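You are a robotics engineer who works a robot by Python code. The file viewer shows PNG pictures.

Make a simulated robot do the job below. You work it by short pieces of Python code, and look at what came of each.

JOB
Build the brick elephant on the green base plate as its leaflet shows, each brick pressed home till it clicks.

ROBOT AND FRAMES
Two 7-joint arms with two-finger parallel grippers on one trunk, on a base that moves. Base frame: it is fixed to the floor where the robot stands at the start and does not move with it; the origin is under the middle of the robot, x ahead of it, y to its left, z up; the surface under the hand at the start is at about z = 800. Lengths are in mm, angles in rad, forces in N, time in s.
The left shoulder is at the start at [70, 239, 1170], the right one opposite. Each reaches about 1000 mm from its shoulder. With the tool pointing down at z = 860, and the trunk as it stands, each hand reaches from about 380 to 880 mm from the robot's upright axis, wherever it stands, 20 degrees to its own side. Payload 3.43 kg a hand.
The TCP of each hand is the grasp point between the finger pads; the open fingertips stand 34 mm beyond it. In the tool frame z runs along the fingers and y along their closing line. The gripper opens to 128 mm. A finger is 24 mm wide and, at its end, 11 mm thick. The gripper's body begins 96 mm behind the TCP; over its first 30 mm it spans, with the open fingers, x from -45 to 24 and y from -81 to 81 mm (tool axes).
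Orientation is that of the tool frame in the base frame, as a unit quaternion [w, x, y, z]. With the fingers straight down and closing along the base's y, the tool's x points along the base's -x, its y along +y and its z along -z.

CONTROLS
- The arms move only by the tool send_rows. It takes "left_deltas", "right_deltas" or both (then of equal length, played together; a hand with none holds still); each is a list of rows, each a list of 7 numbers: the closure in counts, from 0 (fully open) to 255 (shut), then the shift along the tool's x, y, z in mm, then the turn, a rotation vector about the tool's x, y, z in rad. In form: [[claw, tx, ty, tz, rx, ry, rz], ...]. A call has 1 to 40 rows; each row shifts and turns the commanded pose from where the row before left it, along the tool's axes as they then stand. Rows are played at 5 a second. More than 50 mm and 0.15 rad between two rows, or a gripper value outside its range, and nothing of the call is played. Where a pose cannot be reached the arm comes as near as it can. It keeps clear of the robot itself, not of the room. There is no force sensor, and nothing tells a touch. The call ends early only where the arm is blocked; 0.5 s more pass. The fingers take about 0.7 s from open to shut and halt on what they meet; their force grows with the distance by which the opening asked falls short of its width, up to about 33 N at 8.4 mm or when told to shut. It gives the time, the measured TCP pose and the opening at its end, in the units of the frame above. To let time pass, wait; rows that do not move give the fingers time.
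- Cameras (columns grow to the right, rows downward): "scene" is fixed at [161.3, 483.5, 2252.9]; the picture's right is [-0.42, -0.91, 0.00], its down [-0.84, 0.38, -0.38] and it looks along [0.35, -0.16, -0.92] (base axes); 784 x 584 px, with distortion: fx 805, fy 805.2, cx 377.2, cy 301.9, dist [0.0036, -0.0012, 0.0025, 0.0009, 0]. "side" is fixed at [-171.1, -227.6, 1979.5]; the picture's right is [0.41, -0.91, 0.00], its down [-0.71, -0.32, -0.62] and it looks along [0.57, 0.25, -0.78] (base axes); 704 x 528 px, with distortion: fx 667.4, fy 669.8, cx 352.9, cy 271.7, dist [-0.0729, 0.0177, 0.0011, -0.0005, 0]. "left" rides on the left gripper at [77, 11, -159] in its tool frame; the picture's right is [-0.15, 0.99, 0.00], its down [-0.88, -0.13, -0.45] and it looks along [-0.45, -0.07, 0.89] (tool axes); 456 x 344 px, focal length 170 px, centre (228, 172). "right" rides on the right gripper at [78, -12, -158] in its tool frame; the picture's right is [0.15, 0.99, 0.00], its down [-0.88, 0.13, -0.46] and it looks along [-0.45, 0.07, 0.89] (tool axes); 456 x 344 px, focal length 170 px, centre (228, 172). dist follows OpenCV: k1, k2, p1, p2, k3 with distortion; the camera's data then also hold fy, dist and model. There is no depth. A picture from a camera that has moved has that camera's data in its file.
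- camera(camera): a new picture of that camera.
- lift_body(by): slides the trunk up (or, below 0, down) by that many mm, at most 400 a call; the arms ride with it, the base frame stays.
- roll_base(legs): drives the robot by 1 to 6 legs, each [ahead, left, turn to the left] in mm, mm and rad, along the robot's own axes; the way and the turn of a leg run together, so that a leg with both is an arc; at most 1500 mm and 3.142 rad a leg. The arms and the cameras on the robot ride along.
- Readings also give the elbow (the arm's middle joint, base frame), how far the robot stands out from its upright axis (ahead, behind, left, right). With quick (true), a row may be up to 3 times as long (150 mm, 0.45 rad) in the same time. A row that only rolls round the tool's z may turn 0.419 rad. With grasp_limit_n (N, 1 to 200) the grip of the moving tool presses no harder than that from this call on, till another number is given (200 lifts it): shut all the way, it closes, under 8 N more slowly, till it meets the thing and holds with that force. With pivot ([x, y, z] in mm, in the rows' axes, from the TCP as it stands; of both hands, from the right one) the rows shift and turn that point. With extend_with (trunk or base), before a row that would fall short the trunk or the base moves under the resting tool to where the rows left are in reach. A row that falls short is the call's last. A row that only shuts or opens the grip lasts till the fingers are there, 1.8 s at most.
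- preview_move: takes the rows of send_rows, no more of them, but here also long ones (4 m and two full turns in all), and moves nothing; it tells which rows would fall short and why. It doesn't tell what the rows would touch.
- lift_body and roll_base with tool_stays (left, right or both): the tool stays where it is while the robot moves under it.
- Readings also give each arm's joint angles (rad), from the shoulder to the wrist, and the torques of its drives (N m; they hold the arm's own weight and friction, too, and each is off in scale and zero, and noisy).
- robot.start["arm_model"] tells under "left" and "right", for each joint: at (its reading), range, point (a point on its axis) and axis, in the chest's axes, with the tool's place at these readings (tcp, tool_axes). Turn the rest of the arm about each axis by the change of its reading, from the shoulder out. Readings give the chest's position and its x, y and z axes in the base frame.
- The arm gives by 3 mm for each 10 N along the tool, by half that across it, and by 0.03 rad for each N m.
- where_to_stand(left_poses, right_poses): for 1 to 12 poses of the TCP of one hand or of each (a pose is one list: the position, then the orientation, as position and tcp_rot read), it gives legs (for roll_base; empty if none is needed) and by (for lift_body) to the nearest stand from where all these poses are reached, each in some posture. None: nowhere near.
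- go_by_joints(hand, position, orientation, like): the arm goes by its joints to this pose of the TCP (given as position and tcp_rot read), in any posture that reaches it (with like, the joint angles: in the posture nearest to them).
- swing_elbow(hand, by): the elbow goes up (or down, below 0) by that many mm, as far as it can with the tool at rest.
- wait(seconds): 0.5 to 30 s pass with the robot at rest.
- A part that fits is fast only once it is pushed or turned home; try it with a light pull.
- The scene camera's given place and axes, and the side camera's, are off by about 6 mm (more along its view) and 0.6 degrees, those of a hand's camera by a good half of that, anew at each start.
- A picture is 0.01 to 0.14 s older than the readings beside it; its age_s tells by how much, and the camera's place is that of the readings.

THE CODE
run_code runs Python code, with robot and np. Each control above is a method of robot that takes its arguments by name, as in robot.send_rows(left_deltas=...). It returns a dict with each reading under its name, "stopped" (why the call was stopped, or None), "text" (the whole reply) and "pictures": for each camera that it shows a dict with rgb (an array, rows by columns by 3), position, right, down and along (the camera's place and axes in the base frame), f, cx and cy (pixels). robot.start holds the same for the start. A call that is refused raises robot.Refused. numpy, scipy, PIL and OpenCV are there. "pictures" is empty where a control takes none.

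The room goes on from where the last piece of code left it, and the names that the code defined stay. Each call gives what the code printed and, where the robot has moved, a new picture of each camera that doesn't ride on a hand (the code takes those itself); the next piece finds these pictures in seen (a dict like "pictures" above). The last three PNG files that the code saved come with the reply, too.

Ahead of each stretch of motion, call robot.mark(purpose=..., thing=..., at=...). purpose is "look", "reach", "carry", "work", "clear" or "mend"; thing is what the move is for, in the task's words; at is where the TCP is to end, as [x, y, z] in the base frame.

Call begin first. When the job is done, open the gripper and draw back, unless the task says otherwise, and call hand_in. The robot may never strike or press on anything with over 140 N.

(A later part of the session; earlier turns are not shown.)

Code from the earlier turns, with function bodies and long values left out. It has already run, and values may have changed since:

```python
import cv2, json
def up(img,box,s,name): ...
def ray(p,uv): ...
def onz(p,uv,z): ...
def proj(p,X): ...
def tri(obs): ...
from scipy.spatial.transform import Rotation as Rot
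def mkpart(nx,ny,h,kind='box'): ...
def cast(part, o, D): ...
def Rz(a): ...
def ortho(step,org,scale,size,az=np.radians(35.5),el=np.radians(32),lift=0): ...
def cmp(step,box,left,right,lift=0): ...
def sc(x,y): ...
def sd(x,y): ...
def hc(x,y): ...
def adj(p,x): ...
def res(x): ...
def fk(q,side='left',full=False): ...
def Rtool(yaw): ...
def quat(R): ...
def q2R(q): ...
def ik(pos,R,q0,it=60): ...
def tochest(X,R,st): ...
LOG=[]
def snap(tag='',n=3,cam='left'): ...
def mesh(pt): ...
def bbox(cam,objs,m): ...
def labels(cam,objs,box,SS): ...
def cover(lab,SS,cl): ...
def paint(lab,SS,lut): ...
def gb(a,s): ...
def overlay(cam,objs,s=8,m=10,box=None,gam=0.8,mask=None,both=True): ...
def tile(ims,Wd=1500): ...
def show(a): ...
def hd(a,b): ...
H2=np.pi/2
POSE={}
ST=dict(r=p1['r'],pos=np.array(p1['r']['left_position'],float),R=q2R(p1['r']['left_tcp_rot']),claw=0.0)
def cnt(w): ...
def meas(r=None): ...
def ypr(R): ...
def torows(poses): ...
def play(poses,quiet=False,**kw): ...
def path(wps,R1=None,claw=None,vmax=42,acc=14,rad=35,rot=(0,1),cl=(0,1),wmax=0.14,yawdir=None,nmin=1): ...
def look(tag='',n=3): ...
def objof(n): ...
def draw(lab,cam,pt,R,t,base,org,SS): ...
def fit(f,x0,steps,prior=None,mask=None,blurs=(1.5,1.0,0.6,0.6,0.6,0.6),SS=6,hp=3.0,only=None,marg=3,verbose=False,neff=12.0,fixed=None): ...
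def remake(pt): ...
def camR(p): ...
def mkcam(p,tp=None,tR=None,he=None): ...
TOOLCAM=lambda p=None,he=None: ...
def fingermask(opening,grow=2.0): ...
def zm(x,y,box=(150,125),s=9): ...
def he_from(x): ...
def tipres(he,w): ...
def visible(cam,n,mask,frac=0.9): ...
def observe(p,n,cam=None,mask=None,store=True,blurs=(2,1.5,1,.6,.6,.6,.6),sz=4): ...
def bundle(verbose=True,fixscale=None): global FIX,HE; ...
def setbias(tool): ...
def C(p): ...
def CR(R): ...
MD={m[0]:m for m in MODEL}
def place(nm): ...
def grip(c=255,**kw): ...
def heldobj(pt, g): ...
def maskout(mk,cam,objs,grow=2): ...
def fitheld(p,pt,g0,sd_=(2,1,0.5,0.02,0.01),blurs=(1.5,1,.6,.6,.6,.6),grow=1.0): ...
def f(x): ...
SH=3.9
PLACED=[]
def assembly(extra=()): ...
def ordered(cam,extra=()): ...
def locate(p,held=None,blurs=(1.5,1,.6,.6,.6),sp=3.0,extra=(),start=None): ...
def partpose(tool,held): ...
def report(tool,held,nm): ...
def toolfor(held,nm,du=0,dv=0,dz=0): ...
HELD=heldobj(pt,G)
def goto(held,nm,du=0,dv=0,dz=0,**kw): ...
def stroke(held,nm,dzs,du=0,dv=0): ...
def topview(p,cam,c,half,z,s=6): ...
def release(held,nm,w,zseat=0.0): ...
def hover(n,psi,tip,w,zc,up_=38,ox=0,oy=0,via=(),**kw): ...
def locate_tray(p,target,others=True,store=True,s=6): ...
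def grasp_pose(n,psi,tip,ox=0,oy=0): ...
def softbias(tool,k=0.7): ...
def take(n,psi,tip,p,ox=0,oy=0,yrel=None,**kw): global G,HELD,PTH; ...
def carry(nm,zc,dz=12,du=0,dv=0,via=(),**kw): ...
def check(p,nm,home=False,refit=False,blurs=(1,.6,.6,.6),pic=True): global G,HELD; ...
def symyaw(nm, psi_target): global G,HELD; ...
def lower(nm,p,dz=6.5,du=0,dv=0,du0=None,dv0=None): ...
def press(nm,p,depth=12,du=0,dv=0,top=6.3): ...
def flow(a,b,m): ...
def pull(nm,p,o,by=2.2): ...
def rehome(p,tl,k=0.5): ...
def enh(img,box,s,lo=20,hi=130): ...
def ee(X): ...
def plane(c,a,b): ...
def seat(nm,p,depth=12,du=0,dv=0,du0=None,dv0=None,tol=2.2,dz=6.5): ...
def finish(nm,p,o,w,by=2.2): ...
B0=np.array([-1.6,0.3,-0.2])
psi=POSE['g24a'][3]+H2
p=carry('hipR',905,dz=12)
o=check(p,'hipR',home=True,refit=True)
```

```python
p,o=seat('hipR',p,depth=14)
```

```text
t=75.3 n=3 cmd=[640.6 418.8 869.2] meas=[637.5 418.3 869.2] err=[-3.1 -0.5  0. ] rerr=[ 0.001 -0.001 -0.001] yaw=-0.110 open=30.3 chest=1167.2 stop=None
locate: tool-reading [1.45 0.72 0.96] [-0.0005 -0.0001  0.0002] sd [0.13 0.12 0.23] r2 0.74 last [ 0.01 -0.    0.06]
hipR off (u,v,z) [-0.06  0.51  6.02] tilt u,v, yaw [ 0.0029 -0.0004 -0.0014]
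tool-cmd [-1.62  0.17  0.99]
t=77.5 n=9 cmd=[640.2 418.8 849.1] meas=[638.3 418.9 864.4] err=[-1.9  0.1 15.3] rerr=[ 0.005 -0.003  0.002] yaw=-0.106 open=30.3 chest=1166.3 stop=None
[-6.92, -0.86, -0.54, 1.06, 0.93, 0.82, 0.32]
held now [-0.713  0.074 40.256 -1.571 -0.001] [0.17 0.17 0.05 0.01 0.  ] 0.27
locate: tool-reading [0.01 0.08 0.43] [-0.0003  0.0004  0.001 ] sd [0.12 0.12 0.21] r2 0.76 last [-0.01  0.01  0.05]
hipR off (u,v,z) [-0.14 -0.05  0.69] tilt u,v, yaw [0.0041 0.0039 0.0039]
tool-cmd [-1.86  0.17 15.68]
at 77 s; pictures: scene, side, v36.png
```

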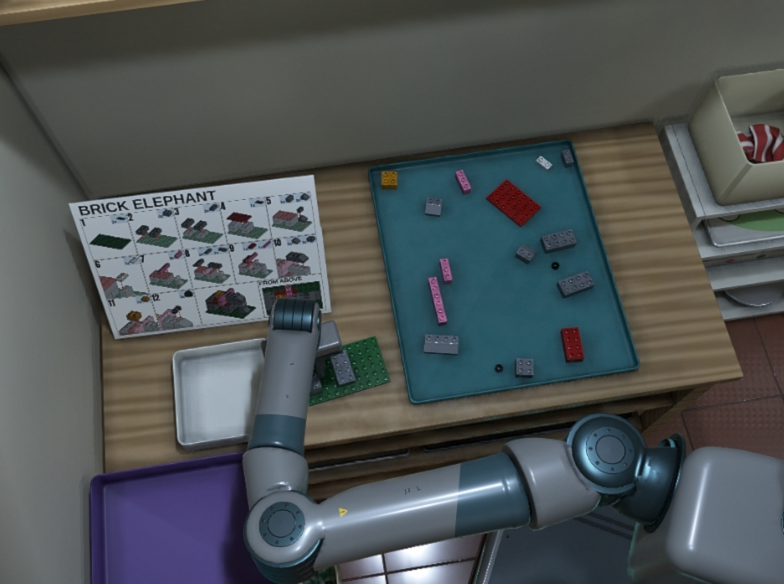

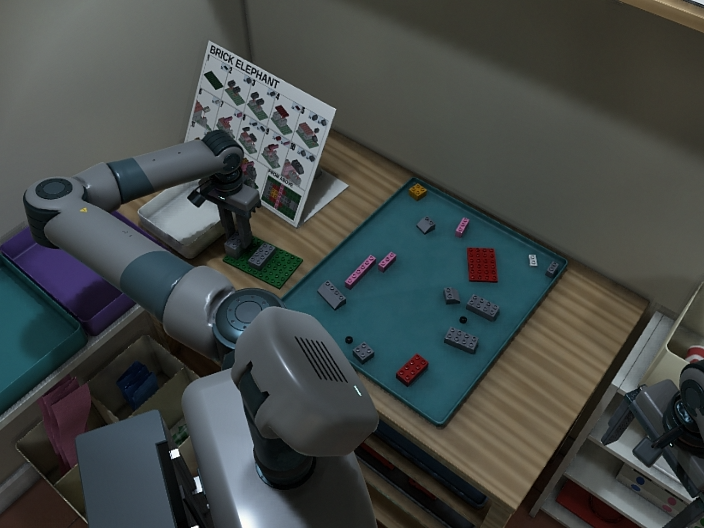

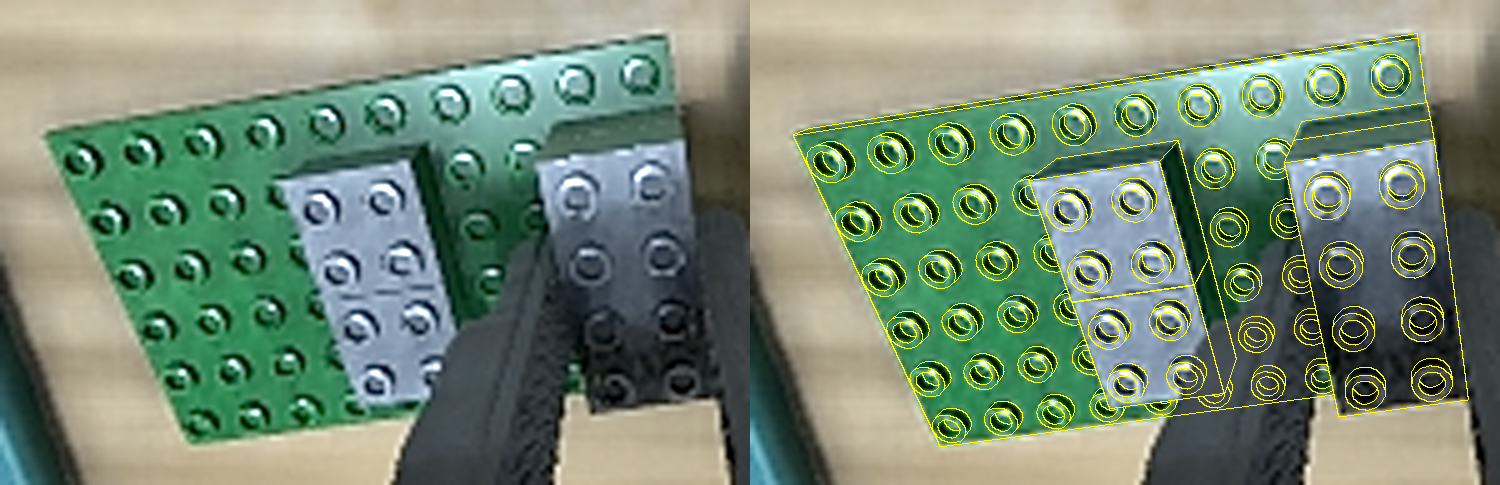

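```python
def deeper(nm,p,depth):
    now=C(toolfor(HELD,nm)[0])[2]-ST['pos'][2]; b=ST['pos'].copy()
    r=play([(b-[0,0,d],ST['R'],ST['claw']) for d in np.linspace(0,depth-now,max(2,int(np.ceil((depth-now)/3)))+1)[1:]]); print(r['left_joint torques'],r['left_opening'])
    q=look('deeper '+nm); o=check(q,nm,refit=True,pic=False)
    show(np.clip(cv2.resize(np.abs(q['img']-p['img']).mean(2)[40:240,80:380],None,fx=3,fy=3)*6,0,255).astype(np.uint8))
    return q,o
p,o=deeper('hipR',p,19)
```

```text
t=78.1 n=2 cmd=[640.2 418.8 844.1] meas=[638.2 418.8 864.3] err=[-2.  -0.  20.2] rerr=[ 0.004 -0.007  0.002] yaw=-0.106 open=30.3 chest=1166.4 stop=None
[-7.17, -2.67, -3.52, 1.85, 1.44, 0.93, 0.38] 30.3
held now [-0.613  0.11  40.256 -1.572 -0.001] [0.18 0.17 0.05 0.01 0.  ] 0.26
locate: tool-reading [-0.03  0.14  0.24] [0.0004 0.0001 0.001 ] sd [0.12 0.12 0.22] r2 0.77 last [-0.   -0.    0.01]
hipR off (u,v,z) [-0.15  0.08  0.4 ] tilt u,v, yaw [0.0082 0.0049 0.003 ]
tool-cmd [-2.    0.12 20.39]
at 78 s; pictures: scene, side, v37.png
```

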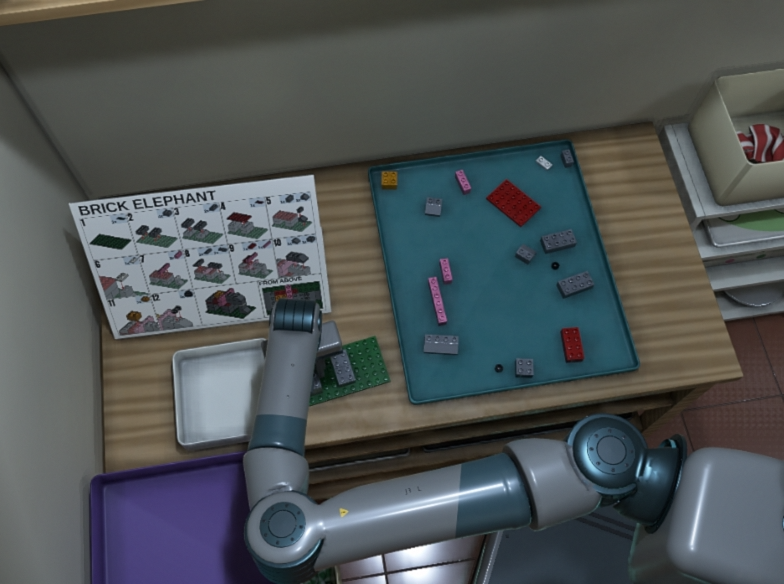

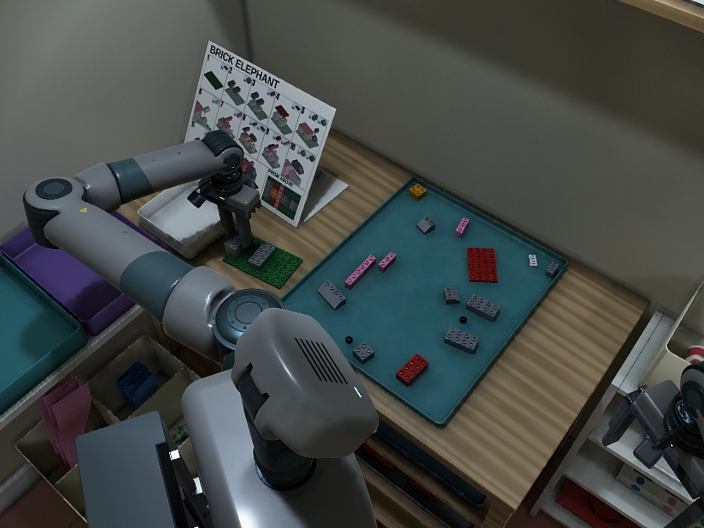

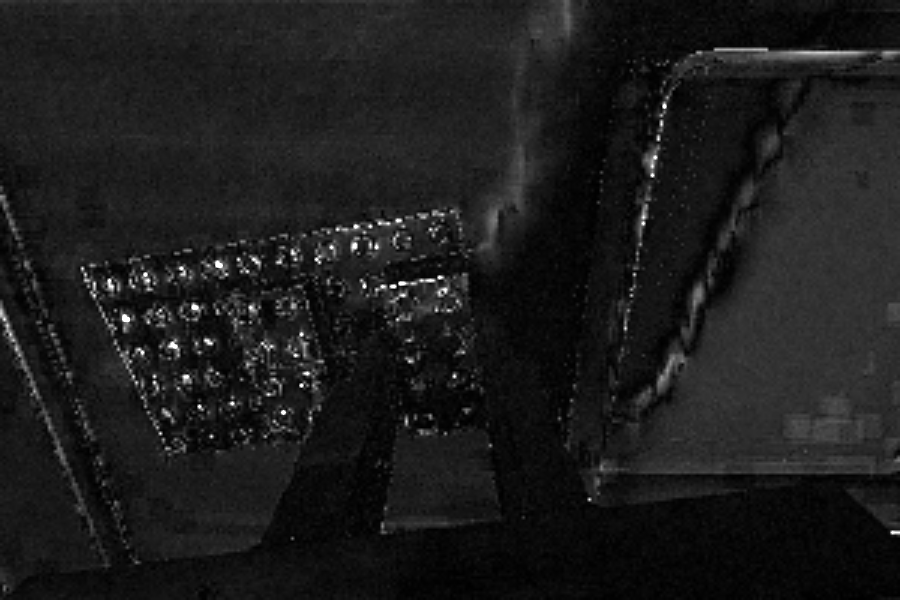

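```python
if finish('hipR',p,o,44,by=1.8):
    psi=POSE['g24b'][3]+H2
    p=hover('g24b',psi,5,46,905)
    locate_tray(p,'g24b')
```

```text
t=79.4 n=3 cmd=[640.2 418.8 865.3] meas=[638.9 418.  865.9] err=[-1.3 -0.8  0.6] rerr=[ 0.001 -0.001  0.004] yaw=-0.104 open=30.4 chest=1165.9 stop=None
pull: model moved in picture 0.05 (90%: 0.12) px, room 2.13 px [-5.74, 1.94, 9.22, -0.13, 0.02, -0.09, 0.12]
t=80.5 n=3 cmd=[640.2 418.8 862.9] meas=[637.  418.5 863.2] err=[-3.2 -0.3  0.3] rerr=[ 0.001 -0.003  0.006] yaw=-0.102 open=44.6 chest=1165.9 stop=None
left hand would fall short: row 15, 16, 17, 18 (row 15: joint 6, 7 at its end (1 is at the shoulder); short by 13.0 mm and 0.052 rad; another posture of the arm reaches the last pose; with extend_with the robot looks for a place from which the rows are in reach)
Traceback (most recent call last):
  File "code44", line 5, in <module>
    locate_tray(p,'g24b')
    ~~~~~~~~~~~^^^^^^^^^^
  File "code28", line 21, in locate_tray
    mk=fingermask(p['r']['left_opening']); ims=[]
                  ~^^^^^
TypeError: 'NoneType' object is not subscriptable
at 81 s; pictures: scene, side
```

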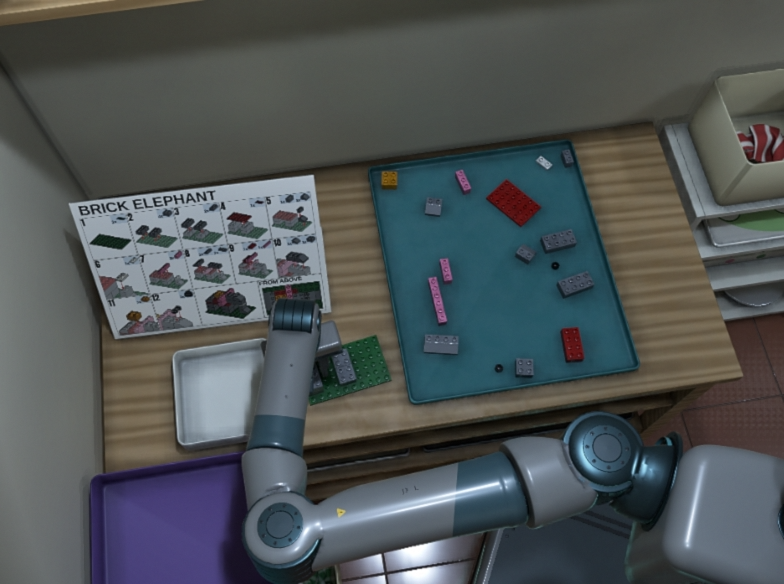

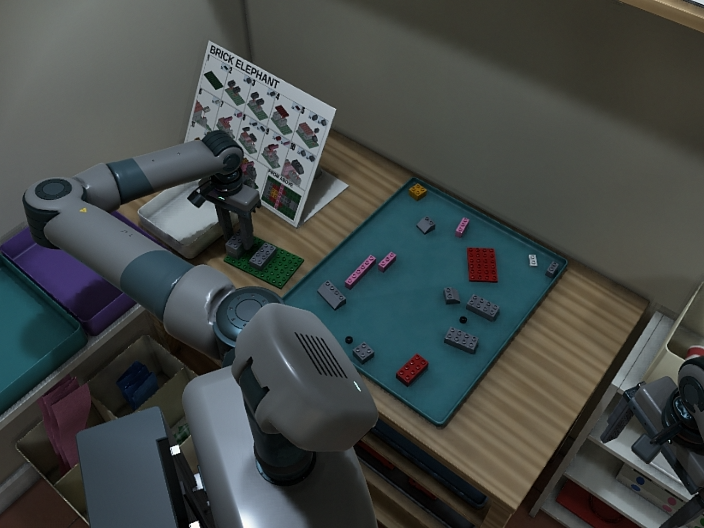

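```python
psi=POSE['g24b'][3]-H2
p=hover('g24b',psi,5,46,905)
locate_tray(p,'g24b'); print(ST['r']['left_joint angles'])
```

```text
t=84.6 n=18 cmd=[ 604.9 -130.6  880.6] meas=[ 604.6 -131.8  882.6] err=[-0.3 -1.2  2. ] rerr=[0.001 0.003 0.004] yaw=-1.622 open=45.5 chest=1170.0 stop=None
g22a 0.84, redbr 0.85, g24b 0.65, g24c 0.84, redpl 0.89, s22b 0.81, blkB 0.92, 
target resid [0.157 0.073 0.543 0.01 ]
tool-reading [ 0.55  1.73 -0.28] tool-cmd [0.22 0.55 1.76] g24b [ 603.207 -130.612  803.63    -0.054] HE [  75.8    14.05 -157.38]
[1.504, 1.025, -1.634, 2.145, 1.473, -1.491, 0.272]
at 85 s; pictures: scene, side, v38.png
```

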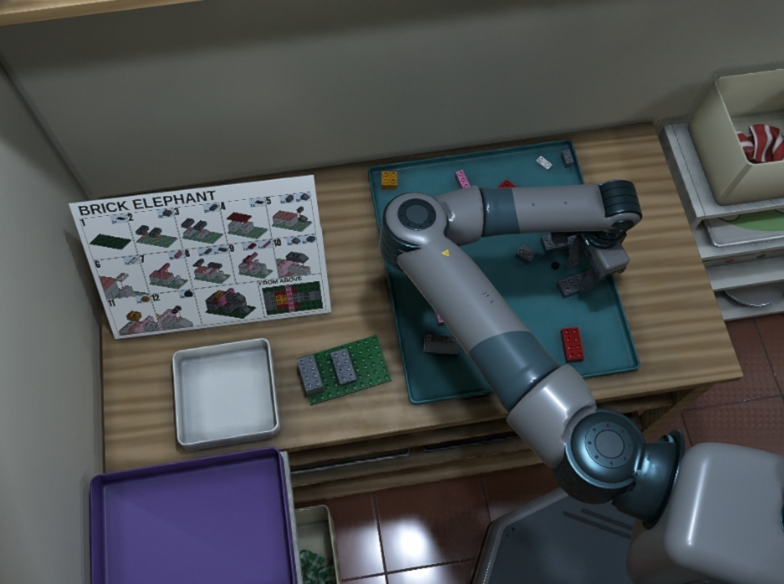

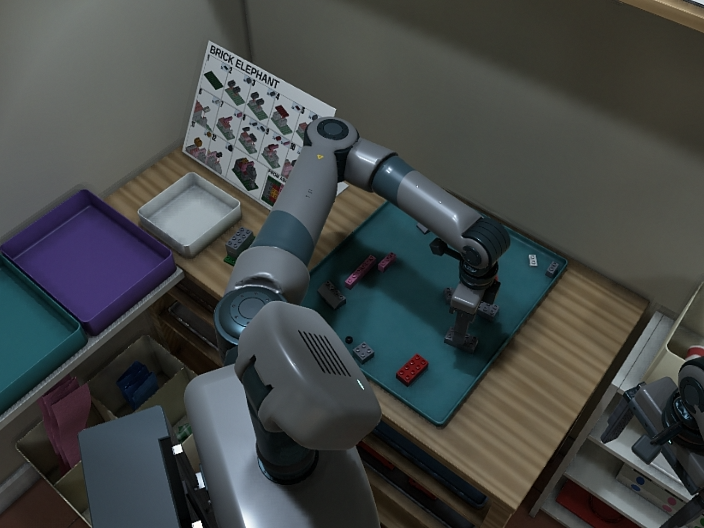

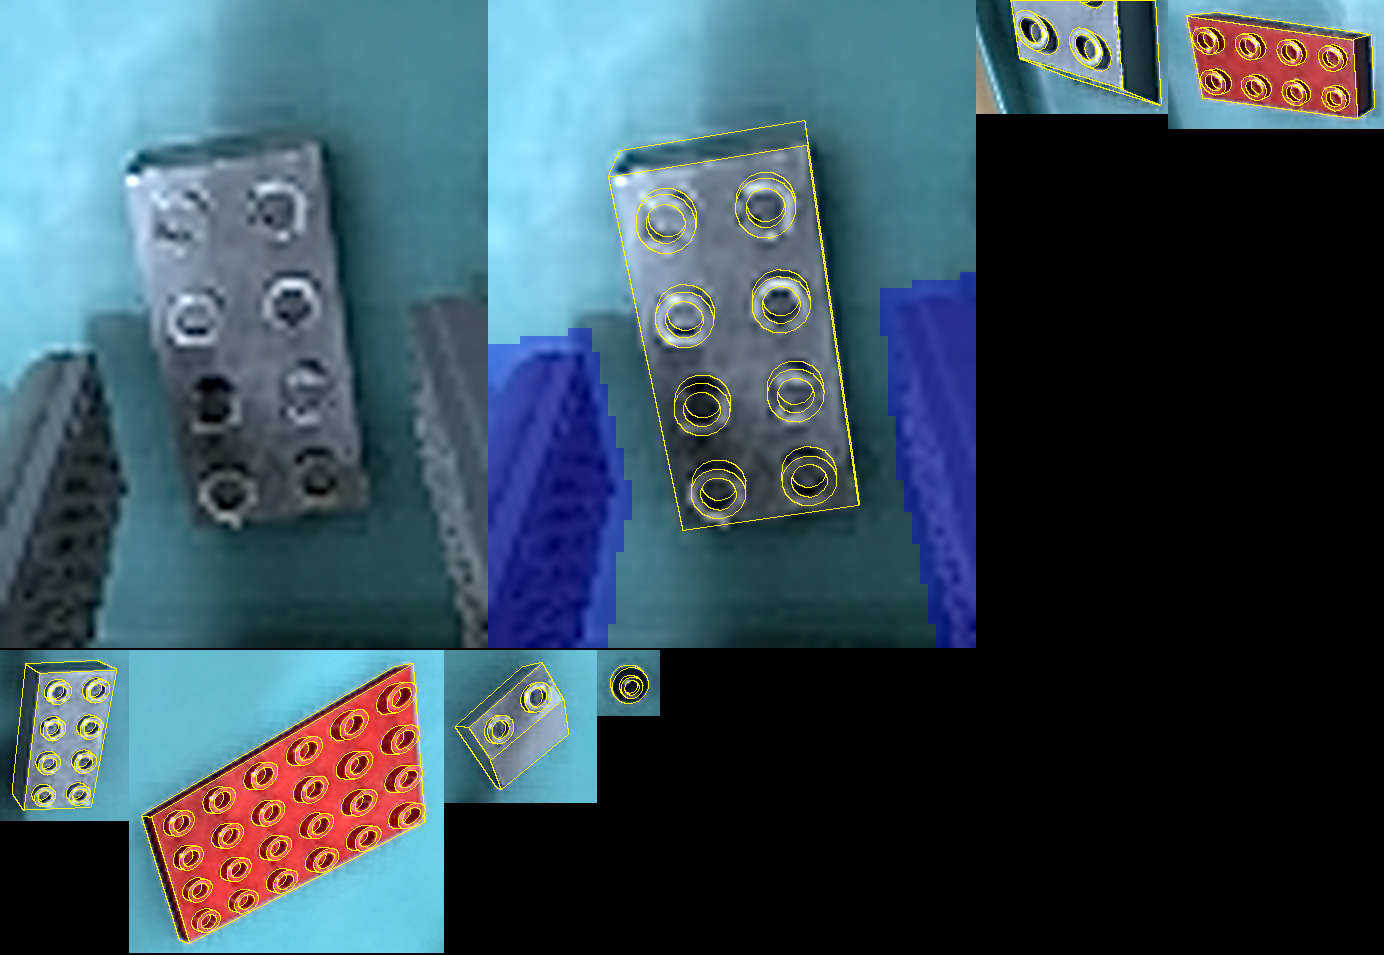

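```python
psi=POSE['g24b'][3]-H2
q=take('g24b',psi,5,p)
symyaw('hipF',-0.11); ST['b']=B0.copy()
p=carry('hipF',905,dz=12)
o=check(p,'hipF',home=True,refit=True)
```

```text
t=86.8 n=5 cmd=[ 603.5 -131.1  841.5] meas=[ 603.2 -131.4  842.9] err=[-0.3 -0.3  1.4] rerr=[ 0.004 -0.     0.008] yaw=-1.619 open=45.5 chest=1167.8 stop=None
t=87.7 n=1 cmd=[ 603.5 -131.1  841.5] meas=[ 603.3 -131.2  842.9] err=[-0.2 -0.1  1.4] rerr=[0.003 0.004 0.003] yaw=-1.625 open=30.9 chest=1167.8 stop=None
4 parts; tool-reading [ 0.01 -0.13 -0.23] tool-target [ 0.1  -0.72  0.04] [0.0014 0.0012]
held [-0.733  0.    39.034  1.571  0.   ] -> [-0.914  0.109 39.036  1.571 -0.   ] [0.08 0.08 0.05 0.   0.  ] 0.65
t=92.4 n=19 cmd=[633.3 355.  875.4] meas=[632.1 354.7 876.7] err=[-1.2 -0.3  1.3] rerr=[-0.001 -0.002  0.001] yaw=-0.108 open=30.9 chest=1166.8 stop=None
held now [-0.921  0.084 39.036 -1.57  -0.   ] [0.19 0.18 0.05 0.01 0.  ] 0.22
locate: tool-reading [-0.82  3.47 -0.58] [ 0.     -0.0001  0.0003] sd [0.13 0.11 0.24] r2 0.59 last [-0.   -0.01 -0.01]
plate moved [ 0.93 -3.12] -0.0003
hipF off (u,v,z) [-2.71 -0.59 12.96] tilt u,v, yaw [ 0.0046 -0.0017  0.0022]
tool-cmd [-1.11  0.05  0.77]
at 92 s; pictures: scene, side, v39.png, v40.png
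```

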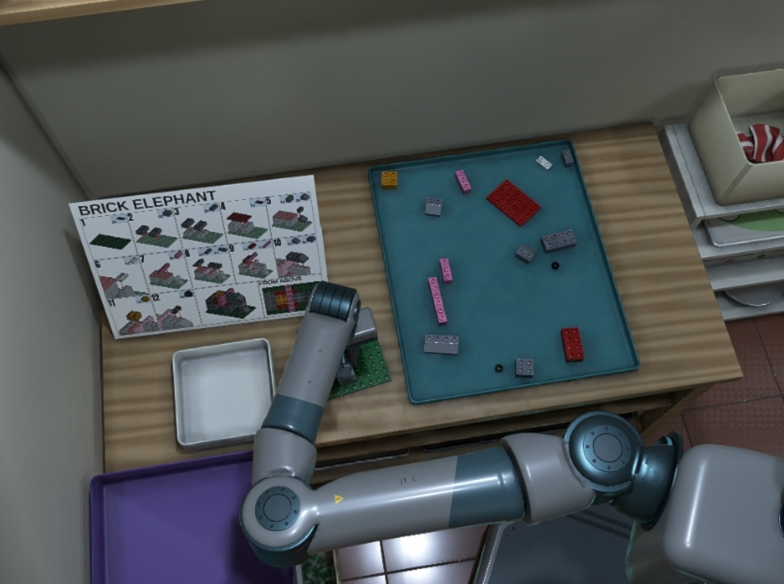

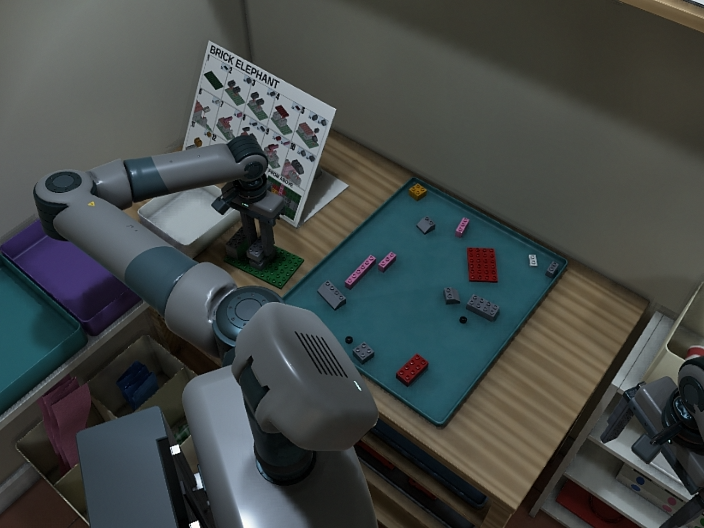

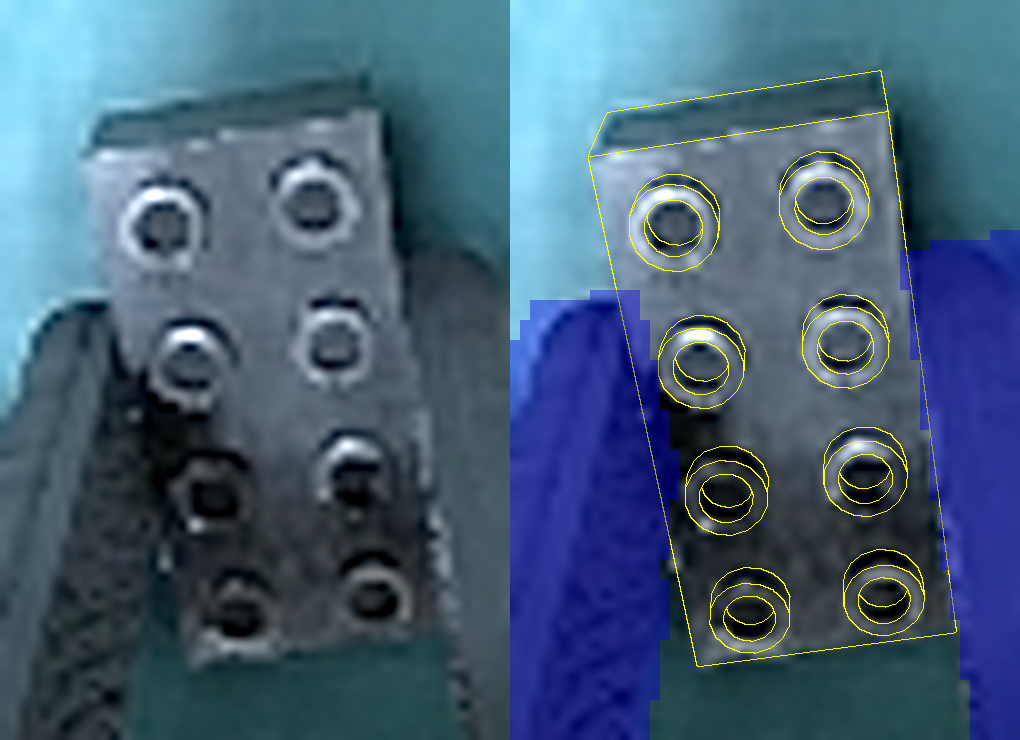

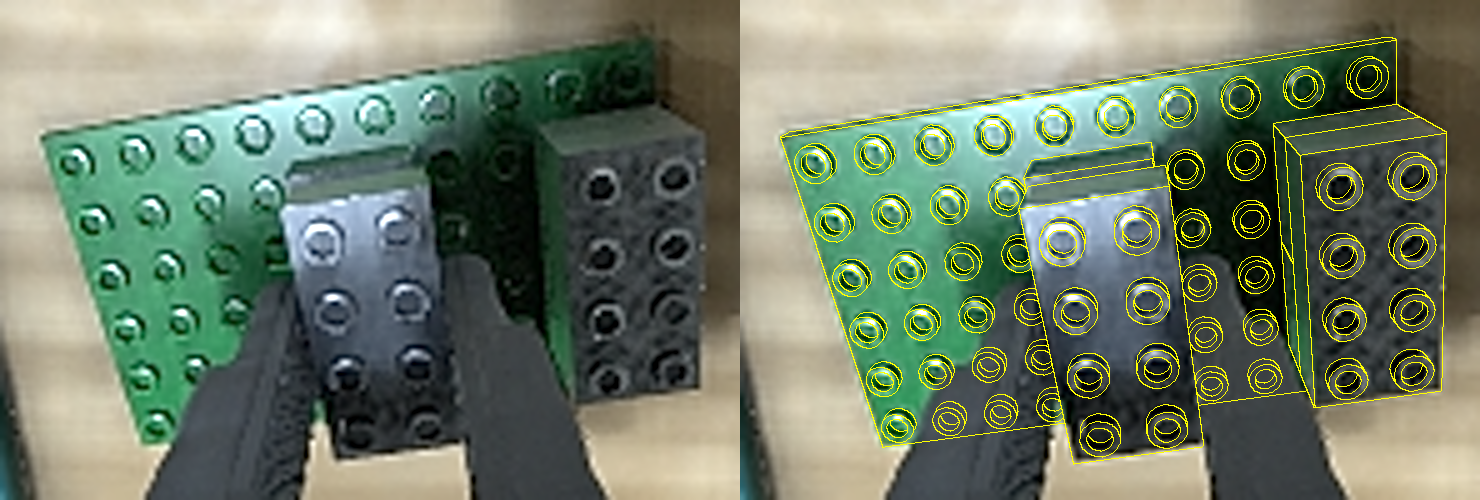

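```python
p,o=seat('hipF',p,depth=17)
```

```text
t=93.5 n=3 cmd=[633.8 352.1 869. ] meas=[632.8 352.5 868.9] err=[-1.   0.4 -0.1] rerr=[-0.002 -0.003  0.002] yaw=-0.108 open=30.9 chest=1166.8 stop=None
locate: tool-reading [ 0.15 -0.32  0.75] [-0.0003  0.     -0.0014] sd [0.13 0.11 0.23] r2 0.58 last [ 0.    0.01 -0.02]
hipF off (u,v,z) [0.08 0.46 6.5 ] tilt u,v, yaw [ 0.0045 -0.0021  0.0008]
tool-cmd [-0.88  0.04  0.67]
t=96.1 n=9 cmd=[633.6 352.2 845.5] meas=[632.8 350.6 860.3] err=[-0.8 -1.6 14.8] rerr=[ 0.002 -0.003  0.   ] yaw=-0.110 open=30.9 chest=1167.9 stop=stopped in row 9 (left hand): the arm was blocked; the commanded pose is now the measured one
[-4.43, 0.91, 7.23, -1.58, -0.55, 0.14, -0.06]
held now [-0.693  0.042 39.035 -1.566 -0.   ] [0.34 0.24 0.05 0.01 0.  ] 0.1
locate: tool-reading [-0.93  1.64 -1.12] [-0.0004 -0.0001  0.0021] sd [0.12 0.09 0.21] r2 0.58 last [ 0.04  0.04 -0.07]
hipF off (u,v,z) [ 0.02 -0.4  -3.97] tilt u,v, yaw [0.0042 0.0019 0.0062]
tool-cmd [-1.68  0.08 13.7 ]
at 96 s; pictures: scene, side, v41.png
```

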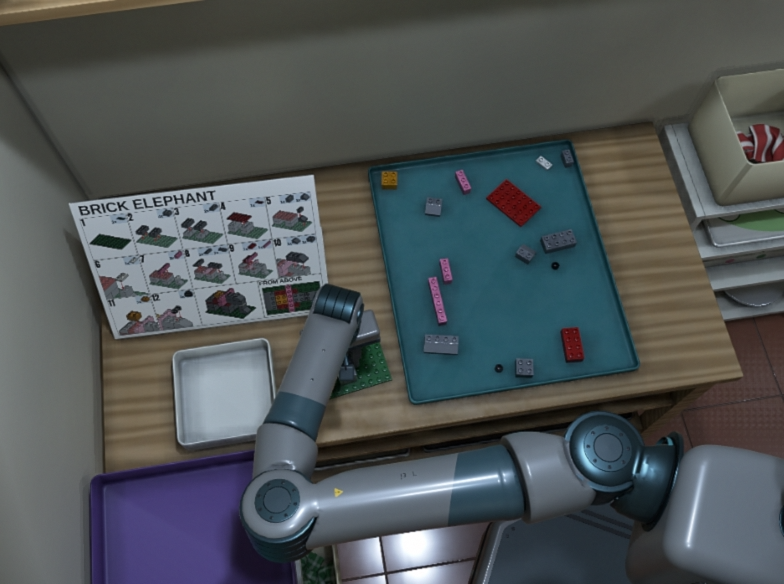

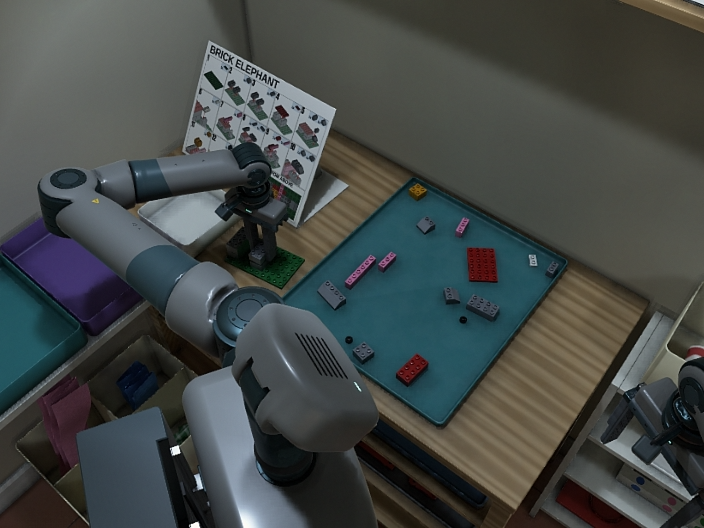

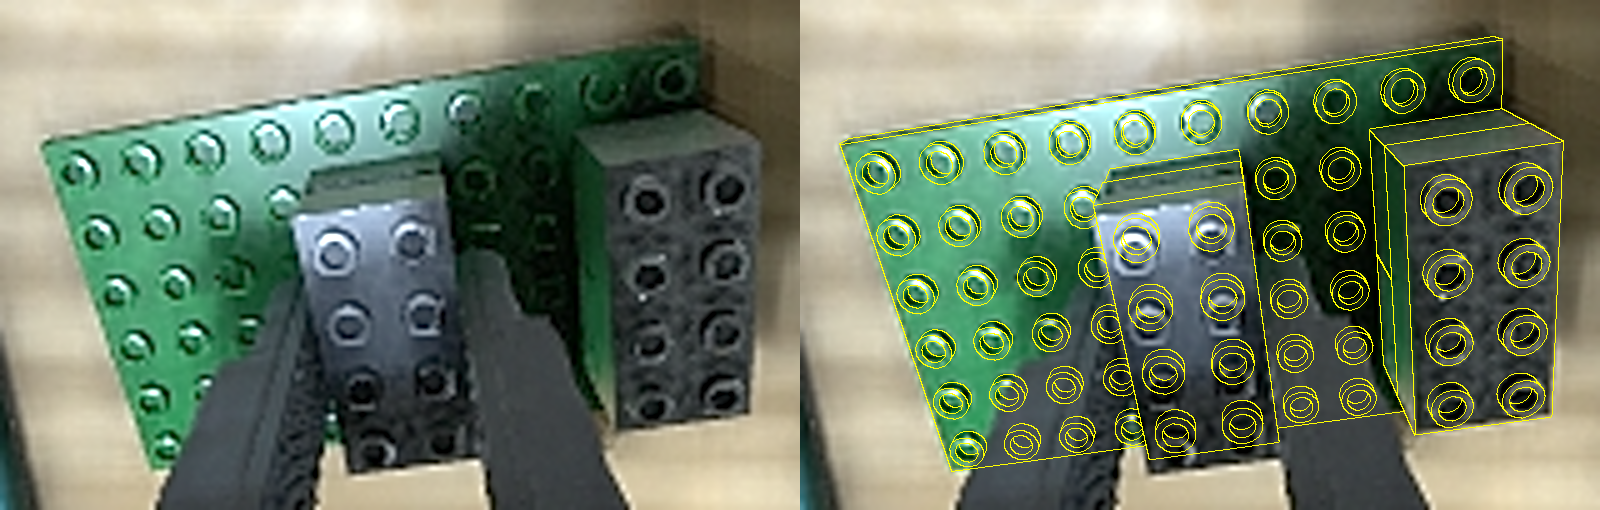

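```python
def resync():
    tp,tR=meas(); ST['pos']=tp.copy(); ST['R']=tR; ST['b']=np.zeros(3); ST['bR']=np.eye(3)
resync(); print(ST['r']['text'])
def fitplaced(p,nm,x0=(0,0,0,0,0,0),sd_=(1,1,4,.05,.05,.02),s=8,blurs=(1.5,1,.6,.6,.6,.6),cam=None,mk=None):
    cam=cam or mkcam(p); extra=[] if nm in PLACED else [nm]; objs,names=ordered(cam,extra); i=names.index(nm); pt,R,t=objs[i]; Rb=Rz(POSE['base'][3])
    if mk is None and 'r' in p: mk=fingermask(p['r']['left_opening']+1,1.5)
    def f(x):
        o=list(objs); o[i]=(pt,Rot.from_rotvec(Rb@x[3:]).as_matrix()@R,t+Rb@x[:3]); return cam,o
    k=0.4/max(pt['a'],pt['b'])
    x,cv,inf=fit(f,x0,[.3,.3,.5,.02,.02,k],prior=(np.zeros(6),sd_),mask=mk,only=[i],blurs=blurs,SS=7)
    print(nm,'seat off',np.round(x[:3],2),np.round(x[3:],3),'sd',np.round(np.sqrt(np.diag(cv)),3),'r2',round(inf['r2'],2))
    return x,overlay(*f(x),s=s,box=bbox(cam,[objs[i]],12),mask=mk)
x,im=fitplaced(p,'hipF'); show(im)
x,im=fitplaced(p,'hipF',sd_=(.2,.2,4,.05,.05,.005))
x,im=fitplaced(p,'hipR',sd_=(.2,.2,4,.05,.05,.005))
```

```text
clock: 96.1
left_position: [632.8, 350.6, 860.3]
left_tcp_rot: [0.002, 0.055, 0.998, 0.001]
left_opening: 30.9
left_joint angles: [1.534, 2.171, -1.768, 2.1, 1.468, -1.361, 0.599]
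left_joint torques: [-4.43, 0.91, 7.23, -1.58, -0.55, 0.14, -0.06]
left_elbow: [356.5, 539.6, 1170.1]
right_position: [297.3, -453.6, 1127.6]
right_tcp_rot: [-0.001, 0.376, 0.927, 0.0]
right_opening: 128.0
right_joint angles: [1.726, 0.588, -1.203, 1.976, -1.255, 1.929, -1.674]
right_joint torques: [26.95, 1.06, 8.03, -3.79, 0.21, 0.31, 0.12]
right_elbow: [37.1, -631.3, 1235.1]
left joints allow a turn about the tool's z of: [3.491, -2.443]
trunk travel left (down, up): [-648.0, 292.0]
robot x, y, heading: [40.4, -1.5, -0.769]
stands out: [548.0, 299.0, 732.0, 529.0]
chest position: [40.1, -2.0, 1167.9]
chest axes: [[0.7186, -0.6954, -0.0019], [0.6954, 0.7186, -0.0008], [0.0019, -0.0008, 1.0]]
stopped in row 9 (left hand): the arm was blocked; the commanded pose is now the measured one
hipF seat off [-0.2   0.74  1.82] [-0.003  0.021  0.009] sd [0.3   0.426 0.644 0.01  0.014 0.004] r2 0.69
hipF seat off [-0.1   0.02  2.94] [-0.016  0.011  0.003] sd [0.166 0.182 0.356 0.006 0.009 0.003] r2 0.68
hipR seat off [ 0.1   0.12 -0.05] [ 0.002 -0.011  0.001] sd [0.162 0.164 0.329 0.007 0.008 0.003] r2 0.67
at 96 s; pictures: v42.png
```

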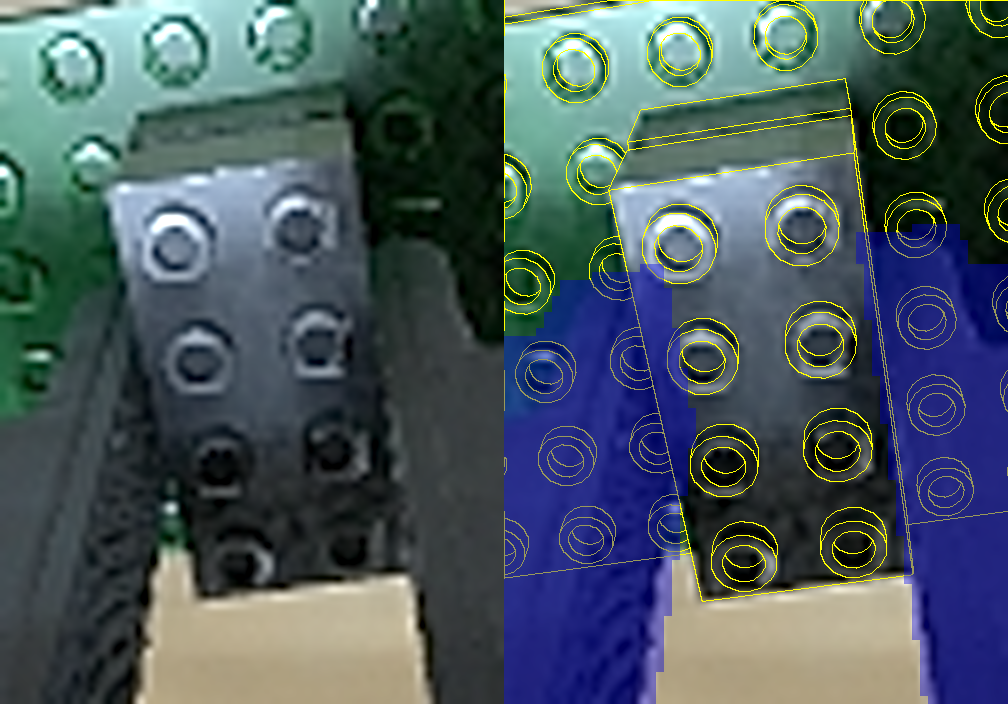

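```python
setbias(p['tool']); print(ST['b']); ST['bR']=np.eye(3)
def thumbpose(nm,dz,du=0,dv=0):
    t,a=place(nm); return t+Rz(POSE['base'][3])@[du,dv,MD[nm][1]['h']+SH+34+dz]
robot.mark(purpose='mend',thing='grey 2x4 brick',at=thumbpose('hipF',0).tolist())
play([(ST['pos'],ST['R'],cnt(40))])
Rw=Rtool(POSE['base'][3]+H2)
top=C(thumbpose('hipF',9))
ps=path([top],Rw,vmax=14,acc=7); ps+=[(top,Rw,ST['claw']),(top,Rw,255)]
play(ps)
p=look('thumb above hipF'); tl=locate(p,None,extra=['hipF'],blurs=(1.5,1,.6,.6,.6)); print(tl[0]-thumbpose('hipF',0), tl[0]-ST['pos'])
x,im=fitplaced(p,'hipF',sd_=(.3,.3,4,.05,.05,.005)); show(im)
```

```text
[-0.92702876  1.64183901 -1.11748668]
t=97.3 n=1 cmd=[632.8 350.6 860.3] meas=[632.3 352.4 858.9] err=[-0.5  1.8 -1.4] rerr=[ 0.004 -0.002  0.002] yaw=-0.108 open=39.9 chest=1168.0 stop=None
t=99.2 n=7 cmd=[632.7 350.7 891.3] meas=[631.  352.5 888.5] err=[-1.7  1.8 -2.8] rerr=[ 0.006 -0.006  0.002] yaw=-0.108 open=0.0 chest=1168.7 stop=None
locate: tool-reading [0.39 0.25 0.08] [-0.0003 -0.0001  0.0039] sd [0.15 0.12 0.27] r2 0.55 last [-0.01 -0.01  0.01]
[-0.36854494  0.36345985  7.36116248] [-1.29557369  2.00529886 -2.7563242 ]
hipF seat off [0.03 0.08 3.72] [-0.006  0.002  0.001] sd [0.266 0.279 1.117 0.016 0.015 0.004] r2 0.71
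at 99 s; pictures: scene, side, v43.png
```

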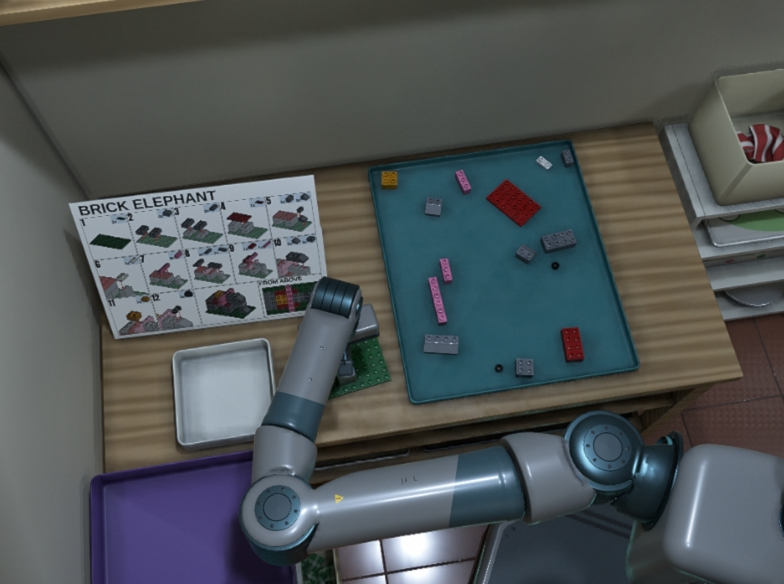

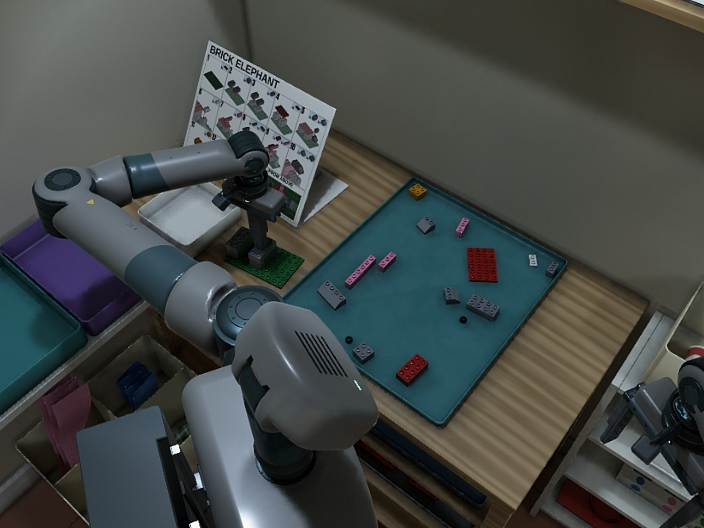

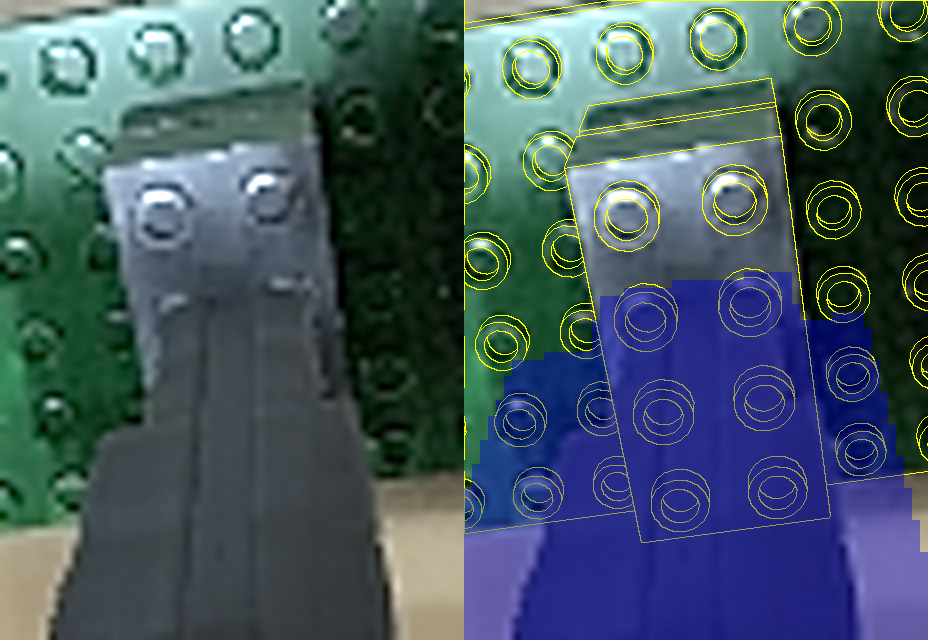

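```python
pp=[q for q in LOG if q['tag']=='pressed hipR'][0]
b_now=POSE['base'].copy(); PL=list(PLACED)
pp2=dict(pp); tl2=locate(pp2,None,blurs=(2.5,2,1.5,1,.6,.6,.6))
for nm in['legC','legD']: fitplaced(pp2,nm,sd_=(.15,.15,4,.003,.003,.003))
ST['b']=tl[0]-ST['pos']; ST['bR']=Rot.from_rotvec([0.003,-0.003,0.003]).as_matrix()
robot.mark(purpose='work',thing='grey 2x4 brick',at=thumbpose('hipF',0).tolist())
def thumb(nm,dzs,du=0,dv=0,R=None): 
    r=play([(C(thumbpose(nm,dz,du,dv)),CR(Rw if R is None else R),ST['claw']) for dz in dzs]); print(r['left_joint torques'])
    if r['stopped']: resync()
    p=look('thumb '+nm); tl=locate(p,None,extra=[] if nm in PLACED else [nm],blurs=(1.5,1,.6,.6,.6))
    print('fingertips over seated studs',np.round(Rz(POSE['base'][3]).T@(tl[0]-thumbpose(nm,0,du,dv)),2),'tool-cmd',np.round(tl[0]-ST['pos'],2)); return p
p=thumb('hipF',[5.5,3.5,1,-2,-5,-8])
x,im=fitplaced(p,'hipF',sd_=(.3,.3,4,.05,.05,.005)); show(im)
```

```text
locate: tool-reading [ 1.1  -3.06  0.4 ] [-0.0002  0.0001  0.0007] sd [0.11 0.11 0.21] r2 0.71 last [-0.02  0.01  0.03]
legC seat off [-0.11  0.05  0.12] [ 0.001 -0.001  0.001] sd [0.112 0.097 0.296 0.003 0.003 0.002] r2 0.89
legD seat off [ 0.01 -0.05  0.18] [ 0.001  0.    -0.   ] sd [0.122 0.12  0.284 0.003 0.003 0.003] r2 0.91
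t=100.7 n=6 cmd=[633.1 350.4 876. ] meas=[631.7 351.4 884.4] err=[-1.4  1.   8.4] rerr=[ 0.003 -0.007  0.005] yaw=-0.108 open=0.0 chest=1168.6 stop=None
[-6.55, 0.21, 2.22, 1.32, 1.32, 0.0, 0.02]
locate: tool-reading [ 0.34  0.67 -1.24] [ 0.0002 -0.0003  0.0031] sd [0.14 0.11 0.26] r2 0.57 last [ 0.01 -0.01 -0.03]
fingertips over seated studs [0.29 0.32 1.94] tool-cmd [-1.01  1.69  7.18]
hipF seat off [ 0.04 -0.05 -0.13] [-0.007 -0.001  0.001] sd [0.264 0.277 1.121 0.015 0.014 0.004] r2 0.73
at 101 s; pictures: scene, side, v44.png
```

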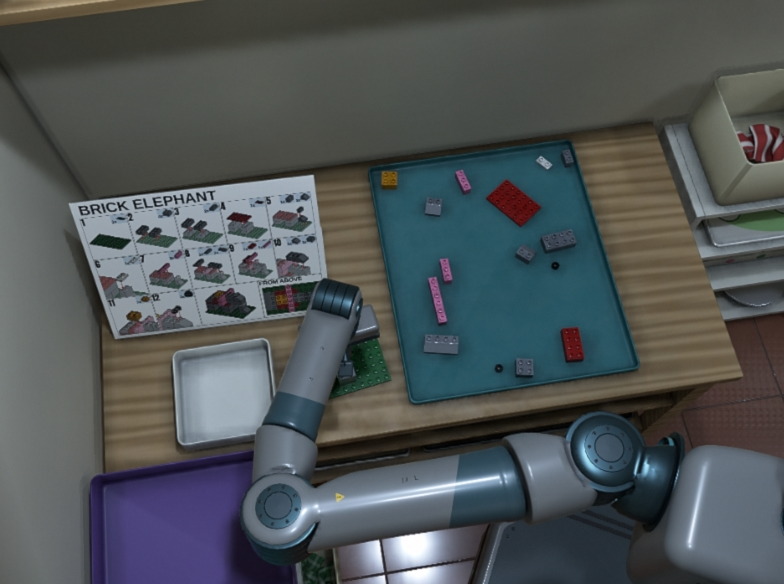

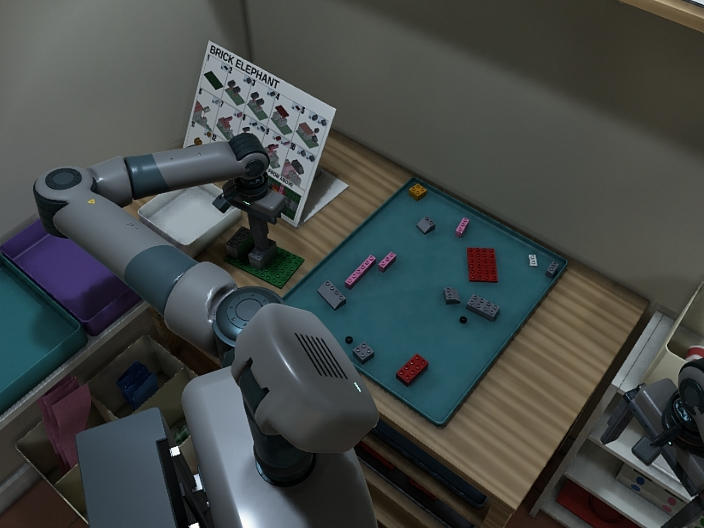

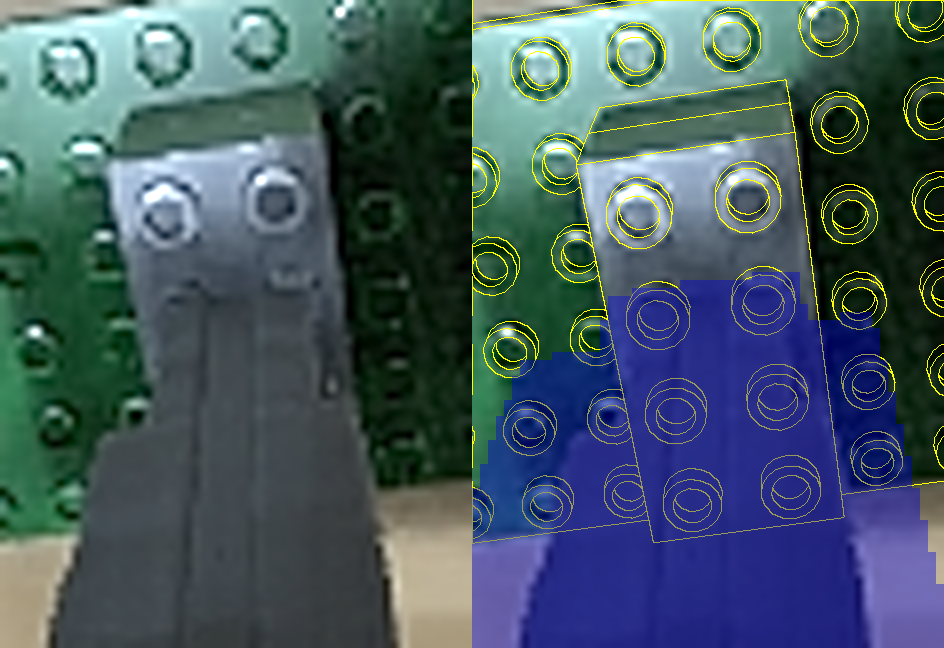

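```python
pa=p
p=thumb('hipF',[-11.5,-15])
x,im=fitplaced(p,'hipF',sd_=(.3,.3,4,.05,.05,.005))
print(ST['r']['left_opening'])
```

```text
t=101.5 n=2 cmd=[633.1 350.4 869. ] meas=[631.6 351.4 884.3] err=[-1.5  1.  15.3] rerr=[ 0.005 -0.007  0.005] yaw=-0.108 open=0.0 chest=1169.3 stop=None
[-7.74, -1.13, -1.84, 1.27, 1.69, 0.33, 0.03]
locate: tool-reading [ 0.42  0.61 -1.2 ] [-0.0001 -0.0007  0.0032] sd [0.13 0.11 0.24] r2 0.57 last [ 0.   -0.03 -0.01]
fingertips over seated studs [0.35 0.3  1.88] tool-cmd [-1.04  1.62 14.13]
hipF seat off [0.03 0.   0.04] [-0.004  0.001  0.001] sd [0.263 0.274 1.073 0.014 0.014 0.004] r2 0.72
0.0
at 101 s; pictures: scene, side
```

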